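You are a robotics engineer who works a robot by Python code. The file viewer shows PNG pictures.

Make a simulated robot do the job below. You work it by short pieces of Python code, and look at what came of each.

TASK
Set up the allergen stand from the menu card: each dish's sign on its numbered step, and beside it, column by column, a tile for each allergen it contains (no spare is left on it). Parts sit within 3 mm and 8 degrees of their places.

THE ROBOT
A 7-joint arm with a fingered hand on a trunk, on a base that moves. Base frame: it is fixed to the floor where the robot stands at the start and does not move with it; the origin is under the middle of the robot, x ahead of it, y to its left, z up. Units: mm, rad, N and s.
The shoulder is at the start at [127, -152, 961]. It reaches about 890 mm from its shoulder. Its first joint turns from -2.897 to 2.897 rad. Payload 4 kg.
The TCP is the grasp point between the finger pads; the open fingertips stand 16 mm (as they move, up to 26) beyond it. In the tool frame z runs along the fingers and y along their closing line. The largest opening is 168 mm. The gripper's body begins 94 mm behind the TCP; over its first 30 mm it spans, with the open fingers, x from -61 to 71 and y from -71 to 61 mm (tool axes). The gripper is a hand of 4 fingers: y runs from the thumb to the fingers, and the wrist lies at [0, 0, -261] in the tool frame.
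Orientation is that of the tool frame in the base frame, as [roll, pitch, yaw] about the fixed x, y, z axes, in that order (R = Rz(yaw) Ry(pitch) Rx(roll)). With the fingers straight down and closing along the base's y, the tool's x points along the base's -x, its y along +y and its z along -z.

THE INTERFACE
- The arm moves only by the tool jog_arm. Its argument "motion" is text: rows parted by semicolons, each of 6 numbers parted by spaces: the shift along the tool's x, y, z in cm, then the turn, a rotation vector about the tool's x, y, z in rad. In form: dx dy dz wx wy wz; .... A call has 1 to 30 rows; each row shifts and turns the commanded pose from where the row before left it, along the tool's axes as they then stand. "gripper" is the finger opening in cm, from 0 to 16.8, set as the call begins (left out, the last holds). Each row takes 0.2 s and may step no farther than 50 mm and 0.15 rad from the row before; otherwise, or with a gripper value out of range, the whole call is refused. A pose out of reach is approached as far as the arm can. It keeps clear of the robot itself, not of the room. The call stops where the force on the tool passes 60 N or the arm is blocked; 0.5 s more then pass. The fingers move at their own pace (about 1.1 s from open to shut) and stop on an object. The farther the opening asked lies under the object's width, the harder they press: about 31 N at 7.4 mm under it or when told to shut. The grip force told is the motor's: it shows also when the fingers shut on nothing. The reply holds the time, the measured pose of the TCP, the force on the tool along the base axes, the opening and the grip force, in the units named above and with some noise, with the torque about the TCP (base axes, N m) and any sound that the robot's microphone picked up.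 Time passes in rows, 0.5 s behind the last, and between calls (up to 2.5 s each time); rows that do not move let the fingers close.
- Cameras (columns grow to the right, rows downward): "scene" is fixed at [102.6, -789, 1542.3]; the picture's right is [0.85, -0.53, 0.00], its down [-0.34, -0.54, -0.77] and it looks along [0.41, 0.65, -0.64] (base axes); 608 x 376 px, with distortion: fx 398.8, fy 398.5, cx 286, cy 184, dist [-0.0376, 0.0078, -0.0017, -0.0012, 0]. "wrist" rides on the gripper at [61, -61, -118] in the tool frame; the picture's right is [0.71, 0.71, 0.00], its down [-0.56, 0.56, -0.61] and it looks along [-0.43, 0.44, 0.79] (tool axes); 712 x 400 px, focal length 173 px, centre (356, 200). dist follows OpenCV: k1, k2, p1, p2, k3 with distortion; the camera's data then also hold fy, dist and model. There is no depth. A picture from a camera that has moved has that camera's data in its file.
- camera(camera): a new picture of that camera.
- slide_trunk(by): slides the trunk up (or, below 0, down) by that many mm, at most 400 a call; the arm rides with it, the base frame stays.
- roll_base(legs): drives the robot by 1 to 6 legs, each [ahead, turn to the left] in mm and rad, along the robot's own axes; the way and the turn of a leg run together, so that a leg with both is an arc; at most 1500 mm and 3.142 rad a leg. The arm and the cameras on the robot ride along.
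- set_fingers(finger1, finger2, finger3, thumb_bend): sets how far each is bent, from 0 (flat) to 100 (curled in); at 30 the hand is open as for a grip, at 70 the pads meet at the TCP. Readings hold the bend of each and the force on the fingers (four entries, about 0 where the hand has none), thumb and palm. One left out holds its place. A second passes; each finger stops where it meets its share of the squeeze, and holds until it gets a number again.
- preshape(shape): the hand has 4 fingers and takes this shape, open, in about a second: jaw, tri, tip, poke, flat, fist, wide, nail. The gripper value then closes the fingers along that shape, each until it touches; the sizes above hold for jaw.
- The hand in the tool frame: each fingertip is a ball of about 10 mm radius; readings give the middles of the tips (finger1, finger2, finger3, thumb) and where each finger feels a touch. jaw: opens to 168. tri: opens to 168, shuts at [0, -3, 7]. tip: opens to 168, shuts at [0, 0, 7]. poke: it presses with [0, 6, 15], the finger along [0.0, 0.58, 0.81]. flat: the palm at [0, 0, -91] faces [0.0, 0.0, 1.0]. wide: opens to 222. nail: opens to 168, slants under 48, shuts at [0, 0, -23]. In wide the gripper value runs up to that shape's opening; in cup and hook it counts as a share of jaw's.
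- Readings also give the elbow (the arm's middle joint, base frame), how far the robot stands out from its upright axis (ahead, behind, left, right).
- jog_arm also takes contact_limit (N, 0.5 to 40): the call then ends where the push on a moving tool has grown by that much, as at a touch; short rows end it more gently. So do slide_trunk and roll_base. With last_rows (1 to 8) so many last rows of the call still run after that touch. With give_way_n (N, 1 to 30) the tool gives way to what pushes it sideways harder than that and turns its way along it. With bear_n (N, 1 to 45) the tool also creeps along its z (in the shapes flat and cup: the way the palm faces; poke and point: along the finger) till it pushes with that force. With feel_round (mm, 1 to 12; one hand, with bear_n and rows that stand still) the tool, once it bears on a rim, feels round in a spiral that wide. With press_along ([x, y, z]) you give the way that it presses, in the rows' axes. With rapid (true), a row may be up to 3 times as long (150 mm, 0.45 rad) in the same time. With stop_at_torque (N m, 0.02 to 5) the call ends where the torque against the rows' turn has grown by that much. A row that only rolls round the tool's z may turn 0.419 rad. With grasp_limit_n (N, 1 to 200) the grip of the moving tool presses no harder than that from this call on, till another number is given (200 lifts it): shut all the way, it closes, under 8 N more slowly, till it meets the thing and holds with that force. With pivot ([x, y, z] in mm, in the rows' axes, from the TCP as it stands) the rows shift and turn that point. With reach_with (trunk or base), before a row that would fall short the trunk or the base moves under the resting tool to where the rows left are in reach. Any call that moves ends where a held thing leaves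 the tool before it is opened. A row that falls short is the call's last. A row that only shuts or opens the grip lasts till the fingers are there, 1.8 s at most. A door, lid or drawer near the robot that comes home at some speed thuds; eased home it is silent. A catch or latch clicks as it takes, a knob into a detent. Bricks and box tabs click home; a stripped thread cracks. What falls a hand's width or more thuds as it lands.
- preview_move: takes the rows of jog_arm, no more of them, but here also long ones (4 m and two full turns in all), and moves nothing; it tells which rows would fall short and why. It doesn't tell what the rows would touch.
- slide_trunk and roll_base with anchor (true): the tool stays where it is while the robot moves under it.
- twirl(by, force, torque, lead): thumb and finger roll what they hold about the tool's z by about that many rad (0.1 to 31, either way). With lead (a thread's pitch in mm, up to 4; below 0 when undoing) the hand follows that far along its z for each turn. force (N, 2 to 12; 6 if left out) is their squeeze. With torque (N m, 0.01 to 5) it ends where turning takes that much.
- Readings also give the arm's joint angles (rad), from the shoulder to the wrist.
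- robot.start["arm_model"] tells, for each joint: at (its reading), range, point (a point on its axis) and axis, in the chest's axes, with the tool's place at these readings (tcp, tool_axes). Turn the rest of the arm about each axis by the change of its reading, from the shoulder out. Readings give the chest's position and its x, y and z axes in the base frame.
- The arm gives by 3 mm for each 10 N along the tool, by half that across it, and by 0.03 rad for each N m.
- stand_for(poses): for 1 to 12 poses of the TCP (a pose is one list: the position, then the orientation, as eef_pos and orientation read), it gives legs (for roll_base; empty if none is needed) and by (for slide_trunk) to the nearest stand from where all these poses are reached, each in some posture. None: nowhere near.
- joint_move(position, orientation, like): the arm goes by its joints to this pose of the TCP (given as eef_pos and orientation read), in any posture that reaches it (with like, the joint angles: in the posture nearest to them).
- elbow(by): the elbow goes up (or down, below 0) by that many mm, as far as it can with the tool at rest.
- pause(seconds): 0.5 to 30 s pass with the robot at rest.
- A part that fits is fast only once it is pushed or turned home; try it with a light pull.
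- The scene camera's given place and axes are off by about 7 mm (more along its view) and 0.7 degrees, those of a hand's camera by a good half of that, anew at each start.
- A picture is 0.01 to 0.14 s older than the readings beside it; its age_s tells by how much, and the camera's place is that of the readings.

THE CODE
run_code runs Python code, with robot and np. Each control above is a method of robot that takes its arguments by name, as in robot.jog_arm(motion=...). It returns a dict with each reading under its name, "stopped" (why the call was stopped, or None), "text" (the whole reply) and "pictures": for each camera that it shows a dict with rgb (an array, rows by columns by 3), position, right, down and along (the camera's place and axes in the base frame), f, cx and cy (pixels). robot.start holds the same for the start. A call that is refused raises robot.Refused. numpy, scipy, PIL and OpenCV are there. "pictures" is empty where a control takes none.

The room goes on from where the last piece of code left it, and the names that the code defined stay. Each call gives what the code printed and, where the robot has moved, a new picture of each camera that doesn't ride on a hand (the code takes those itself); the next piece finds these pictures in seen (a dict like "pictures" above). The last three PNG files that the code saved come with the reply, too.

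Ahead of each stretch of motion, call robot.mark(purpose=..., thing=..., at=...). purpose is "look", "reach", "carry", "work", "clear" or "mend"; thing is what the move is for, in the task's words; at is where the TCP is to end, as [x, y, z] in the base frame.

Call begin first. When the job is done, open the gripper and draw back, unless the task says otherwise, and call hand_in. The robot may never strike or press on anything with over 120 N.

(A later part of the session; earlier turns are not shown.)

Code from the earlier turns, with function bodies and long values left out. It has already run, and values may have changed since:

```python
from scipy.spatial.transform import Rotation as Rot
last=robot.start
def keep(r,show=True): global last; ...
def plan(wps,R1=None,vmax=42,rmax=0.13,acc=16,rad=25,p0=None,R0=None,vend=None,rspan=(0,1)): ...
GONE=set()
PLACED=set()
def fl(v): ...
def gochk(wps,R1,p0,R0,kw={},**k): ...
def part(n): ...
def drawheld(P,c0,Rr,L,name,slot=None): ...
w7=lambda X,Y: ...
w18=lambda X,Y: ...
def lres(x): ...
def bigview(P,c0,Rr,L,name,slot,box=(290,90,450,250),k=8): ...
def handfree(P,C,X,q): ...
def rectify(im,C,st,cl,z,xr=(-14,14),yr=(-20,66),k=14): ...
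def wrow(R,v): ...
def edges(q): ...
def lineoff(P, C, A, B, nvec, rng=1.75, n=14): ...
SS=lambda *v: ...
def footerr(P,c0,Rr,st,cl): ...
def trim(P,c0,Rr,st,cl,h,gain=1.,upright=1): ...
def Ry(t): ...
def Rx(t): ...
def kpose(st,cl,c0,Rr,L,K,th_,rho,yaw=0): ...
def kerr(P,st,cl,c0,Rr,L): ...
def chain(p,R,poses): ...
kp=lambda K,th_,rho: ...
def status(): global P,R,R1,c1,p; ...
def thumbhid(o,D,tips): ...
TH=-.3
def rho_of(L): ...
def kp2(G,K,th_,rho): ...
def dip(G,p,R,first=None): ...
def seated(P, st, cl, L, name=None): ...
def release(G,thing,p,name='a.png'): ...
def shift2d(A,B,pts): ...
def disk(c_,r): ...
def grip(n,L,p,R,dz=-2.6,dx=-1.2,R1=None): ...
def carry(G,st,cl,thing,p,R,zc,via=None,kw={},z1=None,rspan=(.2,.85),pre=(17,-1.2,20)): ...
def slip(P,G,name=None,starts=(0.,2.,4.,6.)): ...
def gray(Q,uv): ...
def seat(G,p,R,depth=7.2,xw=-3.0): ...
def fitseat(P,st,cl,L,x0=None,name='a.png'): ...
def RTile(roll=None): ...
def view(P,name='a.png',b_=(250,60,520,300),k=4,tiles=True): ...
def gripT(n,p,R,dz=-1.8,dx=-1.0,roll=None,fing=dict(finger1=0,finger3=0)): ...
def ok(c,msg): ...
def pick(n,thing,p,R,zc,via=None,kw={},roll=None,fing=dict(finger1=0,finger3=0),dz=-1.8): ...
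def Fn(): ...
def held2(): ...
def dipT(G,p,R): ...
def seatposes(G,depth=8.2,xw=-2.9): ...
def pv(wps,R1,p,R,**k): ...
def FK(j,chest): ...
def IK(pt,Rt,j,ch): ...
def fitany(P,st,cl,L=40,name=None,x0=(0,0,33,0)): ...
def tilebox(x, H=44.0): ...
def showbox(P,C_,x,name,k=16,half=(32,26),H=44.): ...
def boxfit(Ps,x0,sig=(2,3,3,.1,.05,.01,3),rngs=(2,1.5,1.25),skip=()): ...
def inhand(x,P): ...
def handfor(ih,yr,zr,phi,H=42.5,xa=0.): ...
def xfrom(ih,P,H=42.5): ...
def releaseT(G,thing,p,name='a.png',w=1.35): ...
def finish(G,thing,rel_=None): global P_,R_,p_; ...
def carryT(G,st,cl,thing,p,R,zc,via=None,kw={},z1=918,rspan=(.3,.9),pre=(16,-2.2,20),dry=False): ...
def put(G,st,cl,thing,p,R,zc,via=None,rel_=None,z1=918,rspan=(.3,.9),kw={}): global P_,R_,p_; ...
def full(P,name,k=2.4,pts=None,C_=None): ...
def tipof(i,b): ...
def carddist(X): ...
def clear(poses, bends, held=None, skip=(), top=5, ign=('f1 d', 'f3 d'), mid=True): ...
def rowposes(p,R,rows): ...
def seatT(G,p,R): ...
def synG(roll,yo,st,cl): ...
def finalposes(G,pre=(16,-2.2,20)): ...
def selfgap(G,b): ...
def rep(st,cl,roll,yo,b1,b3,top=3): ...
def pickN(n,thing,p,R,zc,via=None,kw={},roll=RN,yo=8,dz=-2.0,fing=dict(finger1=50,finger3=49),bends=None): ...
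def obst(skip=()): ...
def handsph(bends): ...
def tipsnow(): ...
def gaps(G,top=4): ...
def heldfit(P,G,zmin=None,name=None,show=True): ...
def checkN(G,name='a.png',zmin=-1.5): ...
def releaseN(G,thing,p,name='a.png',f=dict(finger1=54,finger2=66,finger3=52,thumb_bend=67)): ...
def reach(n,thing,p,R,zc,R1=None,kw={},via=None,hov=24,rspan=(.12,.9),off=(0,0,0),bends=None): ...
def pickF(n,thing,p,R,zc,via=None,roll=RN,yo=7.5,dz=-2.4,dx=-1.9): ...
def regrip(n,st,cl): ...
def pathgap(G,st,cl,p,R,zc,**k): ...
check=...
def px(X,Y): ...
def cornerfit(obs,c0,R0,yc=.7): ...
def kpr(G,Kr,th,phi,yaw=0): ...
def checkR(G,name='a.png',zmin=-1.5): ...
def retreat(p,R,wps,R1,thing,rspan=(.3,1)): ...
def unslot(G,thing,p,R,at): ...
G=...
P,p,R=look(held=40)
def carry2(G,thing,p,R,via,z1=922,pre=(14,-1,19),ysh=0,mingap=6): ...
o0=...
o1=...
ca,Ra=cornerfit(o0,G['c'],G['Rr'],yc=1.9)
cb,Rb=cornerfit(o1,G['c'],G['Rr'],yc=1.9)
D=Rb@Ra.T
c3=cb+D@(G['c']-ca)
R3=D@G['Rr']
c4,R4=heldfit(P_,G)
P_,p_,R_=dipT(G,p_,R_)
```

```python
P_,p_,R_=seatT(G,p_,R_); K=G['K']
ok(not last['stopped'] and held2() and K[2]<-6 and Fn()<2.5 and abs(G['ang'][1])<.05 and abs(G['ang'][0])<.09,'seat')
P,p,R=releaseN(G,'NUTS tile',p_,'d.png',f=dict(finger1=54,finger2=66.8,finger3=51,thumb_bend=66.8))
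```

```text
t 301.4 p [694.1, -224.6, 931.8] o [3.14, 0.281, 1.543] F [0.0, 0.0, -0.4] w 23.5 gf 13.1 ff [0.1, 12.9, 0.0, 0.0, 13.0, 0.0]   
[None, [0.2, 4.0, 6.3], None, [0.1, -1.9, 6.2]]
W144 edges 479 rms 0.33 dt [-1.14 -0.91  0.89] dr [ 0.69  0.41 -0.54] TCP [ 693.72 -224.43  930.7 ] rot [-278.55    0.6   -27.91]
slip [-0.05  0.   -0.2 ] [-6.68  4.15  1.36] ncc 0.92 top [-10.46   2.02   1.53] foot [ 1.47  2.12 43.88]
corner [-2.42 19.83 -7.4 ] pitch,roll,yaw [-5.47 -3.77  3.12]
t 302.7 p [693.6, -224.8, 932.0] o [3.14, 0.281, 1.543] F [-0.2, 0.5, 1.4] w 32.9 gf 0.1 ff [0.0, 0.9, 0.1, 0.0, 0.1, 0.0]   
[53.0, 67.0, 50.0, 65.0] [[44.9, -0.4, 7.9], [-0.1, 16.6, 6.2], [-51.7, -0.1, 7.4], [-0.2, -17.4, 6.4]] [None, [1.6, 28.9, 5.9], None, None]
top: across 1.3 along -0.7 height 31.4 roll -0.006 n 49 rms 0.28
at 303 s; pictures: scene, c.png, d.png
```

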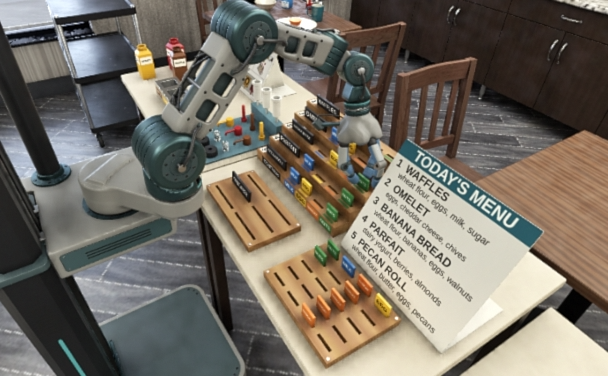

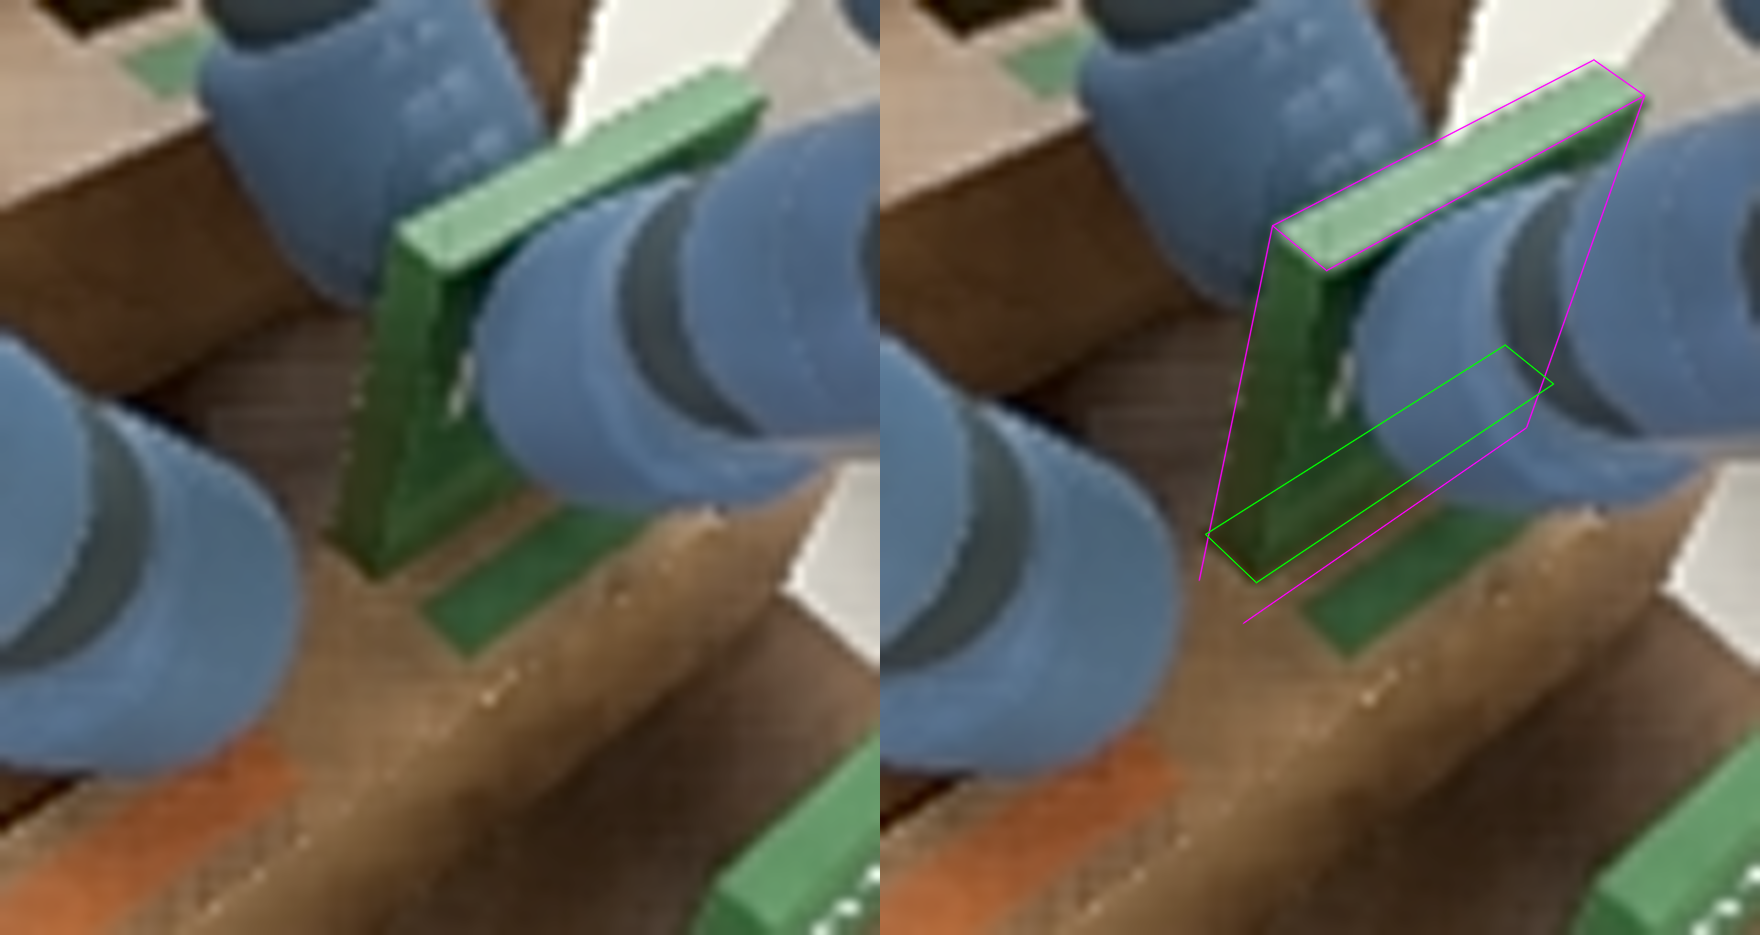

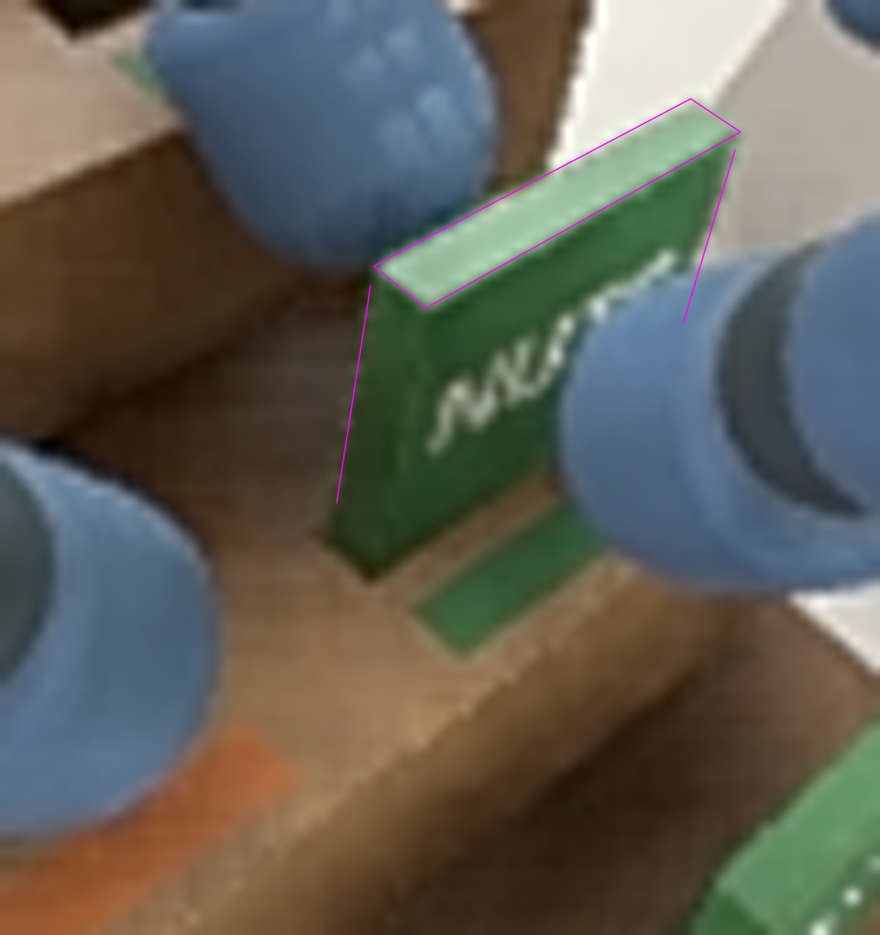

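```python
for st in (5,3,1):
    for roll,yo,b1,b3 in ((.05,0,6,5),(.03,0,0,30),(.05,0,0,30),(.0,0,0,30),(.03,3,0,30),(.03,0,0,5)):
        rep(st,2,roll,yo,b1,b3)
```

```text
5 2 roll 0.05 off 0 bends 6 5 tile gap [77.6, 77.1] [(('placed5,0', 'f0 d'), 4.8, 5), (('card', 'f2 d'), 12.2, 8), (('step4', 'f0 d'), 24.9, 8)]
5 2 roll 0.03 off 0 bends 0 30 tile gap [80.8, 57.2] [(('placed5,3', 'f2 d'), 2.0, 7), (('placed5,0', 'f0 d'), 7.8, 5), (('step5', 'f2 d'), 14.4, 8)]
5 2 roll 0.05 off 0 bends 0 30 tile gap [81.0, 57.3] [(('placed5,3', 'f2 d'), 1.4, 7), (('placed5,0', 'f0 d'), 10.4, 5), (('step5', 'f2 d'), 12.5, 8)]
5 2 roll 0.0 off 0 bends 0 30 tile gap [80.6, 57.2] [(('placed5,3', 'f2 d'), 2.5, 7), (('placed5,0', 'f0 d'), 3.9, 5), (('step5', 'f2 d'), 17.2, 8)]
5 2 roll 0.03 off 3 bends 0 30 tile gap [83.0, 54.4] [(('placed5,3', 'f2 d'), -1.0, 8), (('placed5,0', 'f0 d'), 7.6, 5), (('step5', 'f2 d'), 14.4, 8)]
5 2 roll 0.03 off 0 bends 0 5 tile gap [80.8, 77.2] [(('placed5,0', 'f0 d'), 7.8, 5), (('card', 'f2 d'), 13.6, 8)]
3 2 roll 0.05 off 0 bends 6 5 tile gap [77.6, 77.1] [(('card', 'f2 d'), -7.6, 1), (('card', 'f2 p'), 22.8, 8), (('step2', 'f0 d'), 24.9, 8)]
3 2 roll 0.03 off 0 bends 0 30 tile gap [80.8, 57.2] [(('placed3,3', 'f2 d'), 2.0, 7), (('step3', 'f2 d'), 14.4, 8), (('step2', 'f2 d'), 17.3, 8)]
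3 2 roll 0.05 off 0 bends 0 30 tile gap [81.0, 57.3] [(('placed3,3', 'f2 d'), 1.4, 7), (('step3', 'f2 d'), 12.5, 8), (('step2', 'f2 d'), 17.3, 8)]
3 2 roll 0.0 off 0 bends 0 30 tile gap [80.6, 57.2] [(('placed3,3', 'f2 d'), 2.5, 7), (('step3', 'f2 d'), 17.2, 8), (('step2', 'f2 d'), 17.3, 8)]
3 2 roll 0.03 off 3 bends 0 30 tile gap [83.0, 54.4] [(('placed3,3', 'f2 d'), -1.0, 8), (('step3', 'f2 d'), 14.4, 8), (('step2', 'f2 d'), 17.3, 8)]
3 2 roll 0.03 off 0 bends 0 5 tile gap [80.8, 77.2] [(('card', 'f2 d'), -7.0, 1), (('card', 'f2 p'), 24.2, 8)]
1 2 roll 0.05 off 0 bends 6 5 tile gap [77.6, 77.1] [(('placed1,0', 'f0 d'), 4.8, 5), (('card', 'f2 d'), 21.1, 2)]
1 2 roll 0.03 off 0 bends 0 30 tile gap [80.8, 57.2] [(('placed1,0', 'f0 d'), 7.8, 5), (('step1', 'f2 d'), 14.4, 8)]
1 2 roll 0.05 off 0 bends 0 30 tile gap [81.0, 57.3] [(('placed1,0', 'f0 d'), 10.4, 5), (('step1', 'f2 d'), 12.5, 8)]
1 2 roll 0.0 off 0 bends 0 30 tile gap [80.6, 57.2] [(('placed1,0', 'f0 d'), 3.9, 5), (('step1', 'f2 d'), 17.2, 8)]
1 2 roll 0.03 off 3 bends 0 30 tile gap [83.0, 54.4] [(('placed1,0', 'f0 d'), 7.6, 5), (('step1', 'f2 d'), 14.4, 8), (('placed1,-1', 'f0 d'), 24.5, 4)]
1 2 roll 0.03 off 0 bends 0 5 tile gap [80.8, 77.2] [(('placed1,0', 'f0 d'), 7.8, 5), (('card', 'f2 d'), 20.5, 2)]
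at 303 s; pictures: none, as the robot has not moved
```

```python
import inspect
for i in range(4):
    try: print(part(('tile',2,i)))
    except Exception as e: print(e)
print(GONE,PLACED,last['bend'],last['fingertips'])
from PIL import Image
im=robot.camera(camera='scene')['pictures']['scene']['rgb']
Image.fromarray(im).resize((1216,752),Image.LANCZOS).save('s.png')
im=robot.camera(camera='wrist')['pictures']['wrist']['rgb']
Image.fromarray(im).resize((1424,800),Image.LANCZOS).save('w.png')
```

```text
(array([ 392.16, -433.25,  853.2 ]), np.float64(-0.03843071872213199))
(array([ 428.14, -434.63,  853.2 ]), np.float64(-0.03843071872213199))
(array([ 464.11, -436.01,  853.2 ]), np.float64(-0.03843071872213199))
(array([ 500.08, -437.39,  853.2 ]), np.float64(-0.03843071872213199))
{('tile', 3, 3), ('sign', 1, 2), ('tile', 0, 2), ('tile', 3, 2), ('sign', 1, 1), ('tile', 1, 2), ('sign', 0, 2), ('tile', 0, 1), ('tile', 1, 1), ('tile', 0, 0), ('tile', 3, 1), ('sign', 1, 0), ('tile', 1, 0), ('tile', 1, 3), ('sign', 0, 0), ('tile', 3, 0)} {(2, -1), (4, 0), (3, -1), (2, 1), (4, 3), (3, 1), (5, -1), (1, 1), (5, 3), (2, 0), (1, -1), (5, 1), (1, 0), (3, 3), (5, 0), (4, -1)} [53.0, 67.0, 50.0, 65.0] [[44.9, -0.4, 7.9], [-0.1, 16.6, 6.2], [-51.7, -0.1, 7.4], [-0.2, -17.4, 6.4]]
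at 303 s; pictures: s.png, w.png
```

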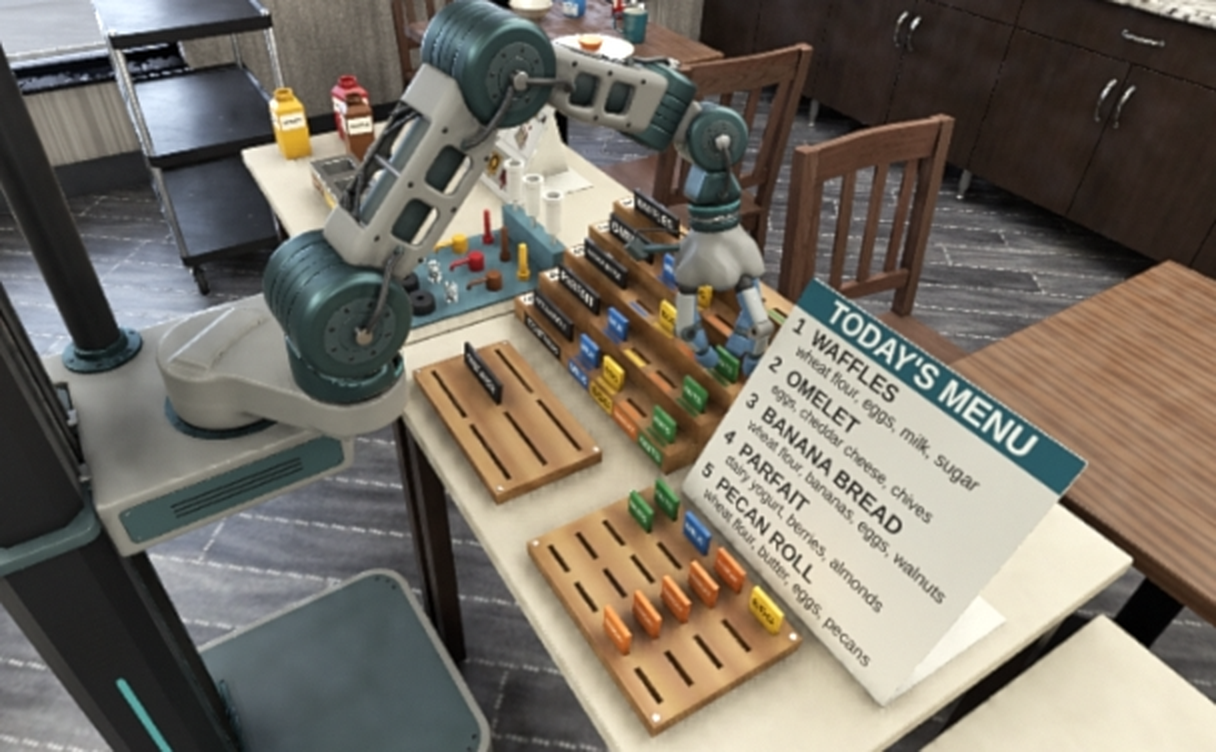

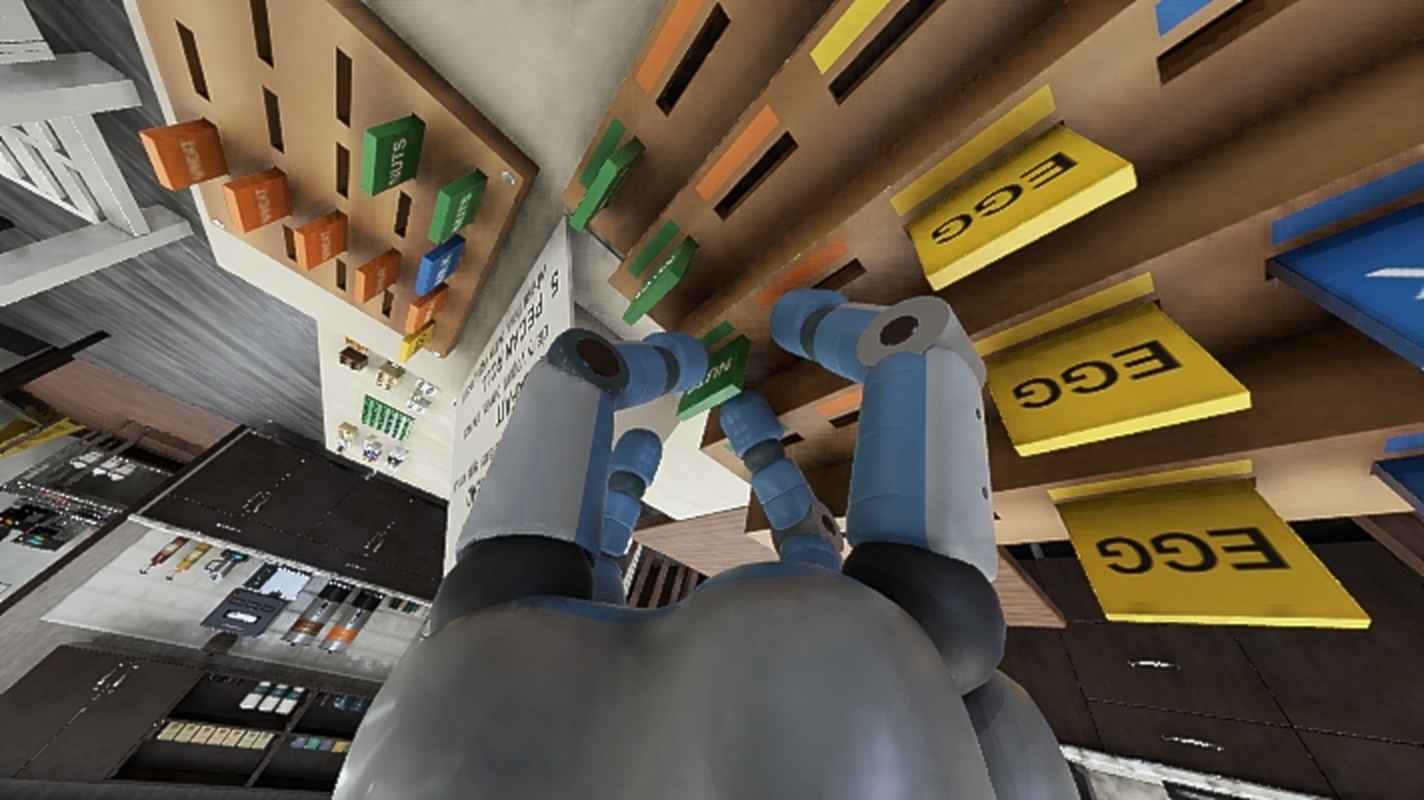

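```python
P,p,R=retreat(p,R,[p+[0,3,34],[575,-215,965]],RTile(-.2),'NUTS tile')
print(last['bend'],last.get('touch'),last['stopped'],p)
print(fitany(P,3,3,40,'a.png'))
```

```text
[(('placed3,3', 'f1 d'), 14.8, 0), (('card', 'f2 d'), 16.9, 0), (('placed3,3', 'f3 d'), 20.3, 0)]
t 304.5 p [575.4, -215.3, 964.7] o [3.138, 0.201, 1.532] F [1.1, 0.1, -0.3] w 31.9 gf 0.1 ff [0.1, 0.0, 0.2, 0.1, 0.1, 0.0]   
W146 edges 362 rms 0.35 dt [ 0.48 -0.38  0.03] dr [-0.34  2.01 -0.87] TCP [ 575.06 -214.61  965.25] rot [-199.47    0.61  -36.99]
[54.0, 66.0, 51.0, 65.0] None None [ 575.06 -214.61  965.25]
top: across -1.6 along -0.3 height 34.2 roll 0.016 n 45 rms 0.63
[-1.56 -0.31 34.19  0.02]
at 305 s; pictures: scene, a.png
```

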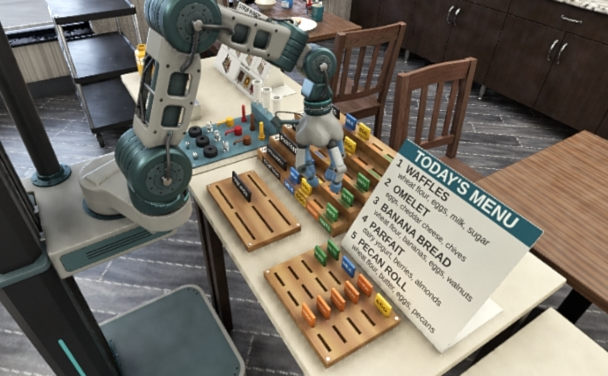

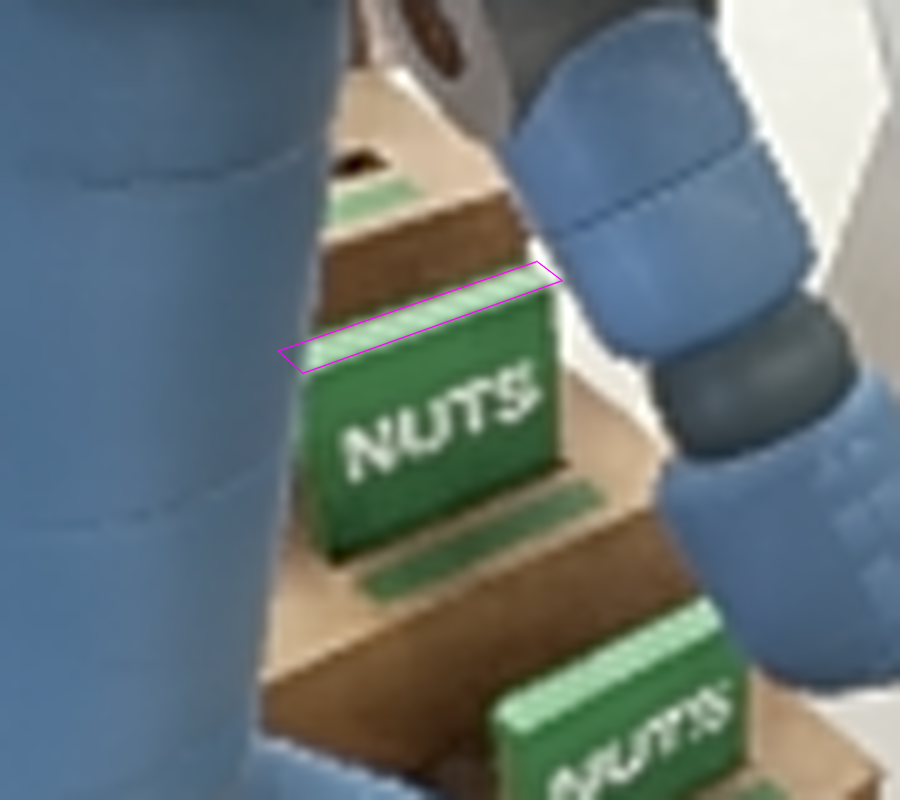

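```python
n=('tile',2,0); t,_=part(n)
wps=[[t[0],t[1],t[2]+60],t+[0,0,24]]
rows=plan(wps,RTile(.05),p0=p,R0=R,rspan=(.12,.9),vmax=45,acc=15); ps=rowposes(p,R,rows)[1:-1]
gp=clear(ps,(30,67,30,67),top=4); print(gp)
assert not gp or gp[0][1]>8
G,P,p,R=pick(n,'WHEAT tile',p,R,None,kw=dict(gripper=1.3),roll=.05,dz=-1.8)
```

```text
[(('rack2,0', 'f3 d'), 18.3, 7), (('rack2,0', 'f1 d'), 18.3, 7), (('rack2,1', 'f1 d'), 20.3, 7)]
[(('rack2,1', 'f1 d'), 17.5, 7), (('rack2,0', 'f3 d'), 18.6, 7), (('rack2,0', 'f1 d'), 19.0, 7)]
t 307.0 p [391.0, -433.1, 877.5] o [-3.14, -0.051, 1.531] F [-0.6, -0.1, 0.9] w 13.2 gf 0.0 ff [0.0, 0.0, 0.0, 0.0, 0.1, 0.1]   
W147 edges 172 rms 0.30 dt [ 0.43 -1.24 -0.45] dr [ 4.93 -0.04 -1.12] TCP [ 390.4  -432.58  875.76] rot [ 48.78  -2.82 -42.23]
t 308.2 p [392.5, -434.6, 851.9] o [-3.14, -0.053, 1.532] F [0.2, -0.2, -0.1] w 13.2 gf 0.1 ff [0.0, 0.0, 0.0, 0.0, 0.1, 0.0]   
[4.0, 67.0, 4.0, 67.0] None
t 309.6 p [392.6, -434.9, 851.8] o [-3.14, -0.053, 1.532] F [0.1, -0.8, 0.0] w 1.8 gf 14.2 ff [0.1, 13.9, 0.0, 0.1, 13.9, 0.0]   
[14.0, 70.0, 14.0, 71.0] [None, [-0.6, 3.9, 6.1], None, [0.4, -2.4, 5.8]]
t 310.5 p [392.4, -434.9, 851.8] o [-3.138, -0.053, 1.532] F [0.5, 0.0, 0.0] w 103.7 gf 13.7 ff [0.0, 13.6, 0.0, 0.1, 14.4, 0.0]   
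[10.0, 69.0, 10.0, 70.0] [[117.8, 0.6, -7.2], [-0.1, 11.2, 6.5], [-118.0, -0.4, -6.9], [0.0, -7.8, 6.8]] [None, [-0.3, 4.4, 5.7], None, [0.5, -1.2, 6.5]]
W148 edges 115 rms 0.30 dt [-1.07 -1.33  0.04] dr [0.25 0.72 0.8 ] TCP [ 391.72 -433.96  851.09] rot [ 52.28   1.14 -41.56]
in slot: along -0.66 lean 2.65 mm yaw 0.000 top [ 0.18  3.05 -2.02] foot [-2.12  0.09 41.82] {'tn': 8, 'tf': 14, 'tl': 3, 'tr': 3, 'vr': 1}
at 311 s; pictures: scene, b.png
```

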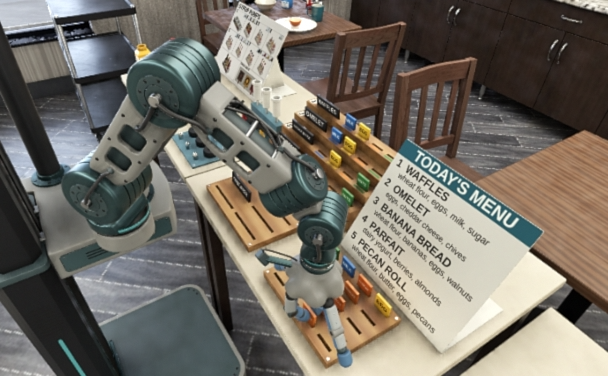

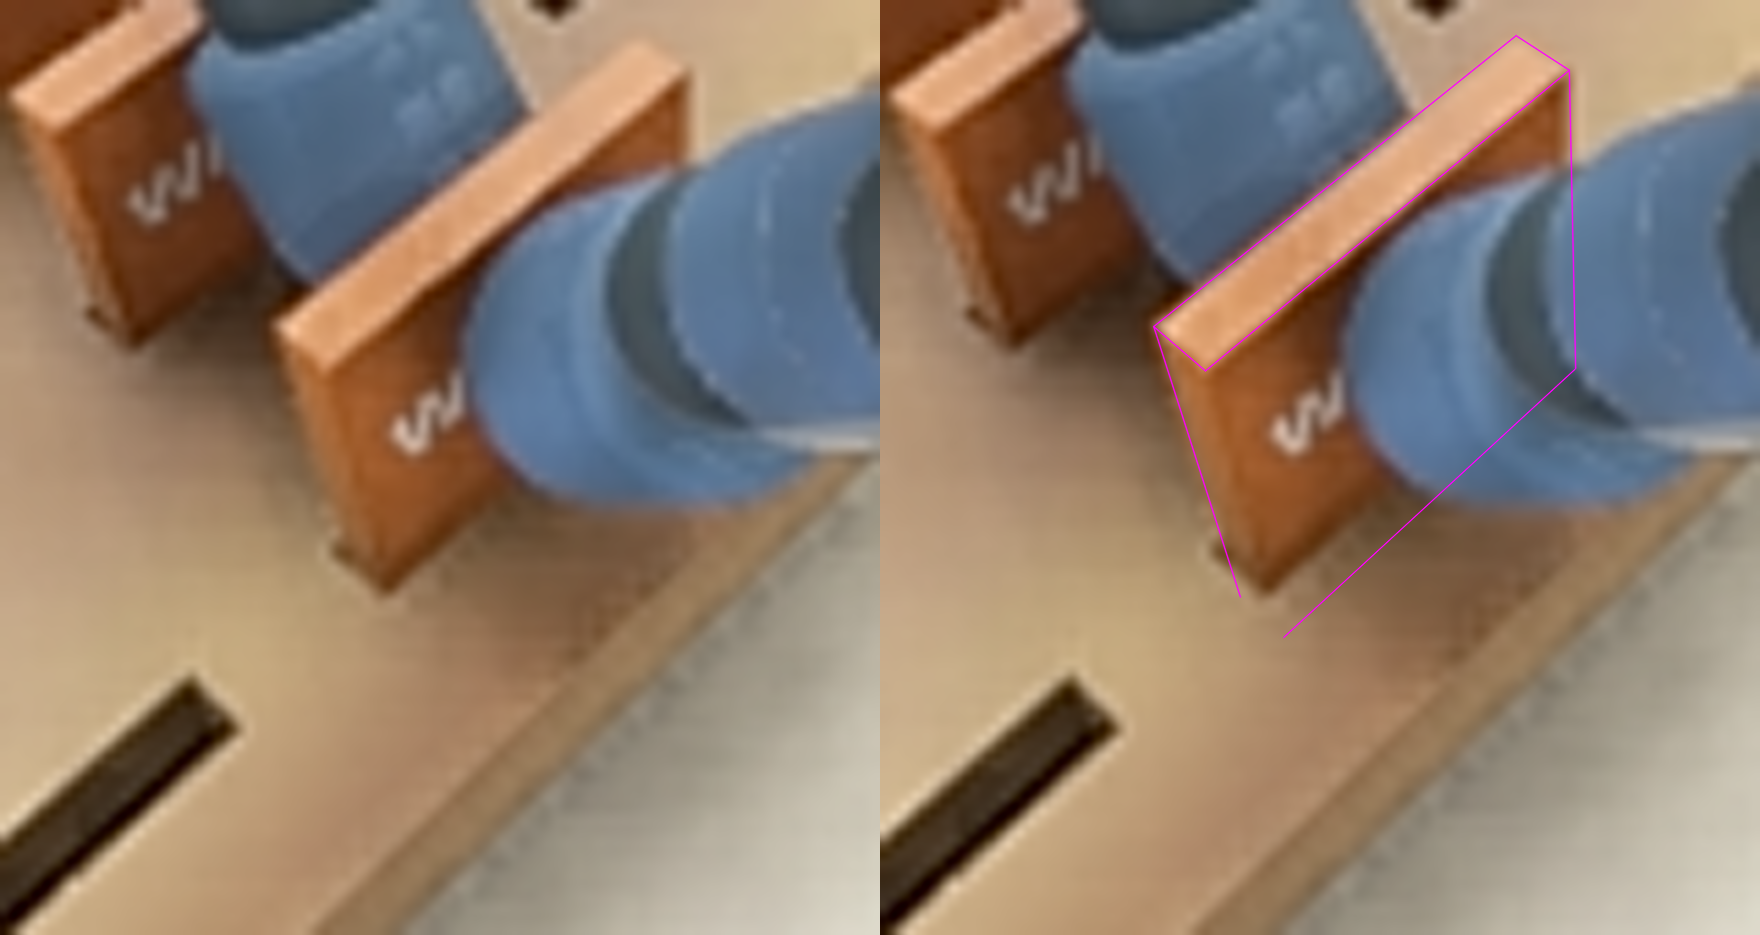

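```python
G['st'],G['cl']=5,2
gaps(G,6)
for via in (None,[[520,-200,922]],[[500,-215,922]],[[540,-180,922]]):
    print(via,pathgap(G,5,2,p,R,920,via=via,z1=920))
print([np.round(x[0],1) for x in finalposes(G)])
```

```text
[10.0, 69.0, 10.0, 70.0] [[117.8, 0.6, -7.2], [-0.1, 11.2, 6.5], [-118.0, -0.4, -6.9], [0.0, -7.8, 6.8]] tile gap [73.1, 68.2] [(('placed5,0', 'f0 d'), 1.2, 5), (('card', 'f2 d'), 12.0, 8), (('placed5,3', 'f2 d'), 23.4, 8), (('step4', 'f0 d'), 24.0, 8)]
None (18, [(('step4', 'tile'), 8.2, 11), (('step5', 'tile'), 10.2, 12), (('placed5,0', 'f0 d'), 11.7, 12), (('placed5,3', 'tile'), 12.0, 10), (('step4', 'f1 d'), 17.7, 12)])
[[520, -200, 922]] (18, [(('step4', 'tile'), 8.0, 11), (('step5', 'tile'), 10.4, 12), (('placed5,0', 'f0 d'), 11.8, 12), (('placed5,3', 'tile'), 16.5, 10), (('step4', 'f1 d'), 17.7, 12)])
[[500, -215, 922]] (18, [(('step4', 'tile'), 8.0, 11), (('step5', 'tile'), 10.4, 12), (('placed5,0', 'f0 d'), 11.8, 12), (('placed5,3', 'tile'), 15.5, 10), (('step4', 'f1 d'), 17.7, 12)])
[[540, -180, 922]] (18, [(('step4', 'tile'), 8.0, 11), (('step5', 'tile'), 10.4, 12), (('placed5,0', 'f0 d'), 11.8, 12), (('placed5,3', 'tile'), 16.6, 12), (('step4', 'f1 d'), 17.7, 12)])
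[array([ 610.3, -173.4,  896.9]), array([ 598.8, -173.1,  884.4]), array([ 591.2, -172. ,  875. ]), array([ 593.9, -171.1,  875.3]), array([ 597.2, -170.5,  875.2]), array([ 600.1, -170.9,  874.6]), array([ 601.6, -172.5,  872.6]), array([ 603. , -173.8,  870.6]), array([ 604.2, -174.7,  869.1]), array([ 604.2, -174.7,  881.1]), array([ 604.2, -174.7,  893.1])]
at 311 s; pictures: none, as the robot has not moved
```

```python
r=robot.camera(camera='wrist'); print({k:r.get(k) for k in ('bend','fingertips','touch')}); print(r['text'][:600])
ps=finalposes(G)
for b1 in (0,3,6,10,20,30,40,45,50):
    rr=clear(ps,(b1,69,10,70),top=40); rr=[g for g in rr if g[0][1] in('f0 d','f0 p')]
    print(b1,selfgap(G,(b1,69,10,70)),rr[:3])
```

```text
{'bend': None, 'fingertips': None, 'touch': None}
taken
0 [80.9, 74.8] [(('placed5,0', 'f0 d'), 10.7, 5)]
3 [79.3, 74.8] [(('placed5,0', 'f0 d'), 7.8, 5)]
6 [77.6, 74.8] [(('placed5,0', 'f0 d'), 5.1, 5)]
10 [75.7, 74.8] [(('placed5,0', 'f0 d'), 2.0, 5), (('step4', 'f0 d'), 24.9, 8)]
20 [67.8, 74.8] [(('placed5,0', 'f0 d'), -4.9, 5), (('placed5,1', 'f0 d'), 17.6, 8), (('step4', 'f0 d'), 20.9, 8)]
30 [57.2, 74.8] [(('placed5,0', 'f0 d'), -9.7, 7), (('placed5,1', 'f0 d'), 4.2, 8), (('step4', 'f0 d'), 18.9, 8)]
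40 [43.3, 74.8] [(('placed5,1', 'f0 d'), -10.0, 7), (('placed5,0', 'f0 d'), 8.9, 5), (('step4', 'f0 d'), 18.9, 8)]
45 [32.2, 74.8] [(('placed5,1', 'f0 d'), -10.0, 7), (('placed5,0', 'f0 d'), 18.7, 5), (('step4', 'f0 d'), 18.9, 8)]
50 [21.7, 74.8] [(('placed5,1', 'f0 d'), -10.0, 7), (('step4', 'f0 d'), 18.9, 8), (('step5', 'f0 d'), 19.7, 8)]
at 311 s; pictures: none, as the robot has not moved
```

```python
def put2(G,st,cl,thing,p,R,zc,via=None,rel_=None,z1=920,rspan=(.3,.9),mingap=4):
    global P_,p_,R_
    ok(held2(),'grip')
    P_,p_,R_=carryT(G,st,cl,thing,p,R,zc,via=via,z1=z1,rspan=rspan)
    ok(not last['stopped'] and held2() and G['ncc']>.85 and abs(G['now'][0][2]-G['c'][2])<1.2 and G['K'][2]>2,'carry')
    G['c'],G['Rr']=G['now']; G['P']=P_
    ok(gaps(G)>mingap,'gaps')
    return finish(G,thing,rel_)
P,p,R=put2(G,5,2,'WHEAT tile',p,R,920,via=[[520,-215,922]])
```

```text
t 314.4 p [600.5, -171.1, 885.5] o [2.779, 0.035, 1.565] F [0.1, -0.2, 0.1] w 103.9 gf 13.7 ff [0.0, 13.6, 0.0, 0.1, 13.6, 0.0]   
[10.0, 69.0, 9.0, 70.0] [None, [-0.1, 4.6, 7.1], None, [-0.5, -1.3, 7.7]]
W149 edges 291 rms 0.38 dt [ 0.41 -0.23  0.63] dr [-0.77 -0.39  0.26] TCP [ 599.42 -171.37  885.07] rot [ -33.08 -362.25    1.52]
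slip [-0.02  0.02 -0.15] [-14.07  -3.19  -2.06] ncc 0.96 top [ 0.19  2.95 -2.19] foot [-2.26  0.61 41.68]
corner [ 5.26 19.78  8.45] pitch,roll,yaw [-309.95  -85.92    4.48]
[10.0, 69.0, 9.0, 70.0] [[117.8, 0.6, -7.2], [-0.1, 11.2, 6.5], [-118.9, 0.2, -8.1], [0.0, -7.8, 6.8]] tile gap [73.0, 73.1] [(('placed5,0', 'f0 d'), 1.3, 5), (('card', 'f2 d'), 11.7, 8), (('step4', 'f0 d'), 23.8, 8)]
Traceback (most recent call last):
  File "code154", line 9, in <module>
    P,p,R=put2(G,5,2,'WHEAT tile',p,R,920,via=[[520,-215,922]])
          ~~~~^^^^^^^^^^^^^^^^^^^^^^^^^^^^^^^^^^^^^^^^^^^^^^^^^
  File "code154", line 7, in put2
    ok(gaps(G)>mingap,'gaps')
    ~~^^^^^^^^^^^^^^^^^^^^^^^
  File "code84", line 2, in ok
    if not c: raise Exception('HALT: '+msg)
              ^^^^^^^^^^^^^^^^^^^^^^^^^^^^^
Exception: HALT: gaps
at 314 s; pictures: scene, a.png
```

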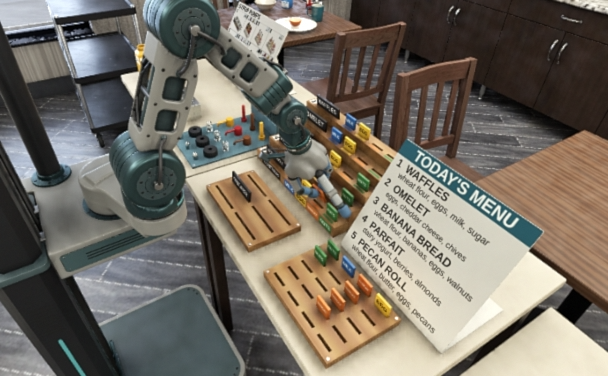

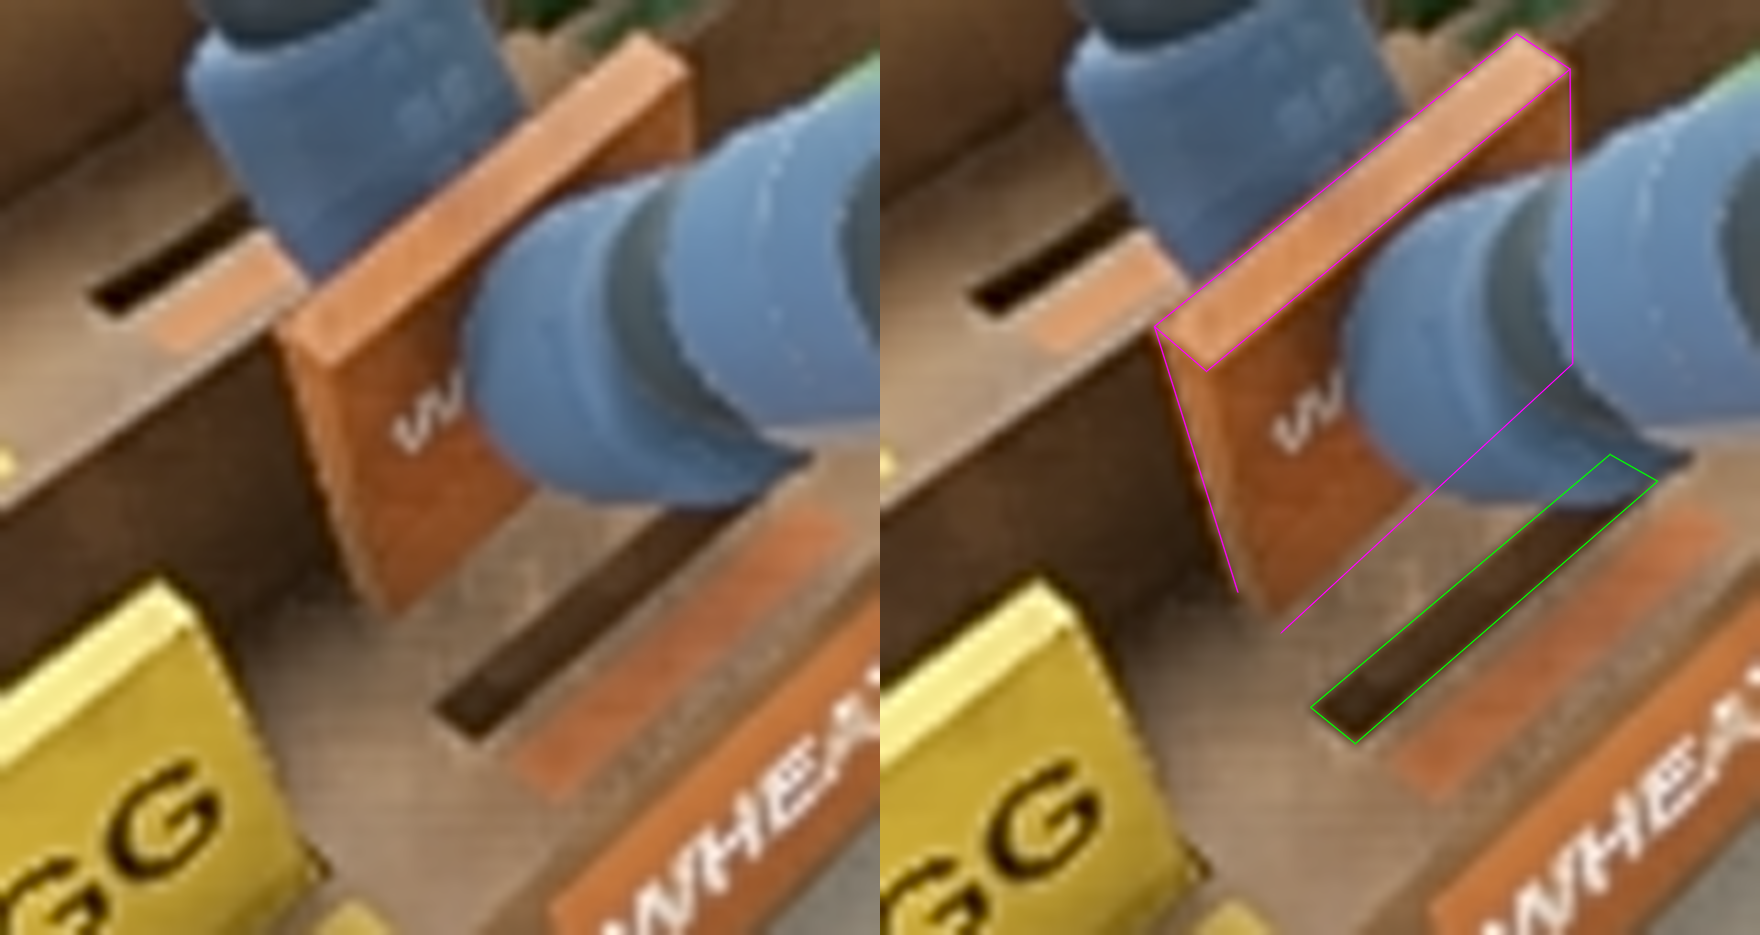

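```python
robot.mark(purpose='carry',thing='WHEAT tile',at=fl(kp2(G,(-2.3,0,-7.3),-.01,0)[0]))
keep(robot.set_fingers(finger1=0)); print(last['bend'],last.get('touch'))
P_,p_,R_=check(G)
ok(held2() and G['ncc']>.85 and abs(G['now'][0][2]-G['c'][2])<1.2 and G['K'][2]>2,'carry')
ok(gaps(G)>4,'gaps')
P,p,R=finish(G,'WHEAT tile')
```

```text
t 315.3 p [600.2, -171.1, 885.6] o [2.778, 0.032, 1.566] F [-0.2, 0.5, 0.6] w 109.3 gf 13.4 ff [0.1, 13.5, 0.1, 0.0, 13.6, 0.0]   
[5.0, 69.0, 5.0, 70.0] [None, [0.1, 5.6, 8.1], None, [-0.2, -1.0, 6.4]]
W150 edges 294 rms 0.38 dt [ 0.4  -0.08  0.59] dr [-1.24 -0.4   0.06] TCP [ 599.14 -171.35  885.23] rot [ -32.33 -360.9     1.77]
slip [ 0.  0. -0.] [0.8  0.16 0.22] ncc 0.99 top [ 0.19  2.96 -2.2 ] foot [-2.25  0.59 41.67]
corner [ 4.89 19.84  8.6 ] pitch,roll,yaw [-307.77  -85.04    4.84]
[5.0, 69.0, 5.0, 70.0] [[123.2, 0.2, -12.5], [-0.1, 11.2, 6.5], [-124.3, -0.1, -11.7], [0.0, -7.8, 6.8]] tile gap [80.1, 72.1] [(('placed5,0', 'f0 d'), 6.5, 5), (('card', 'f2 d'), 13.6, 8)]
t 316.6 p [590.9, -172.6, 875.9] o [2.785, 0.041, 1.565] F [0.5, -0.5, -0.9] w 110.0 gf 13.6 ff [0.0, 13.6, 0.0, 0.0, 13.6, 0.0]   
[None, [0.0, 5.3, 7.1], None, [-0.5, -1.1, 7.2]]
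W151 edges 301 rms 0.33 dt [ 0.14 -0.93  0.07] dr [ 0.66 -1.94 -1.27] TCP [ 590.53 -172.24  875.28] rot [ -40.38 -358.26    3.47]
slip [-0.03 -0.01  0.05] [-4.55  0.5   0.97] ncc 0.97 top [ 0.16  2.91 -2.15] foot [-2.27  0.77 41.73]
corner [-3.59 18.39 -1.51] pitch,roll,yaw [-310.66  -92.61    4.39]
t 318.2 p [604.5, -174.2, 870.5] o [3.086, -0.051, 1.543] F [-0.1, -0.1, 0.2] w 110.0 gf 13.3 ff [0.1, 13.3, 0.1, 0.1, 13.9, 0.0]   
[None, [0.3, 4.6, 6.5], None, [-0.4, -0.9, 6.6]]
W152 edges 365 rms 0.38 dt [ 0.2  -0.41 -0.78] dr [ 1.07 -0.31 -1.28] TCP [ 604.32 -174.88  870.3 ] rot [ 51.36 -57.29 -28.71]
slip [-0.02 -0.01  0.06] [8.38 3.27 2.86] ncc 0.98 top [ 0.14  3.02 -2.12] foot [-2.15  0.3  41.73]
corner [-2.49 19.79 -6.73] pitch,roll,yaw [ 5.26 -0.05 -3.7 ]
t 319.4 p [604.4, -174.1, 870.5] o [3.084, -0.051, 1.543] F [-0.3, 0.5, 0.9] w 14.4 gf 0.0 ff [0.0, 0.0, 0.0, 0.1, 0.1, 0.1]   
[5.0, 67.0, 4.0, 67.0] [[124.7, 0.1, -13.1], [-0.3, 17.3, 6.6], [-124.2, 0.0, -13.0], [-0.5, -16.2, 6.8]] None
top: across 0.4 along -0.3 height 32.9 roll -0.016 n 57 rms 0.14
at 319 s; pictures: scene, a.png, c.png, d.png
```

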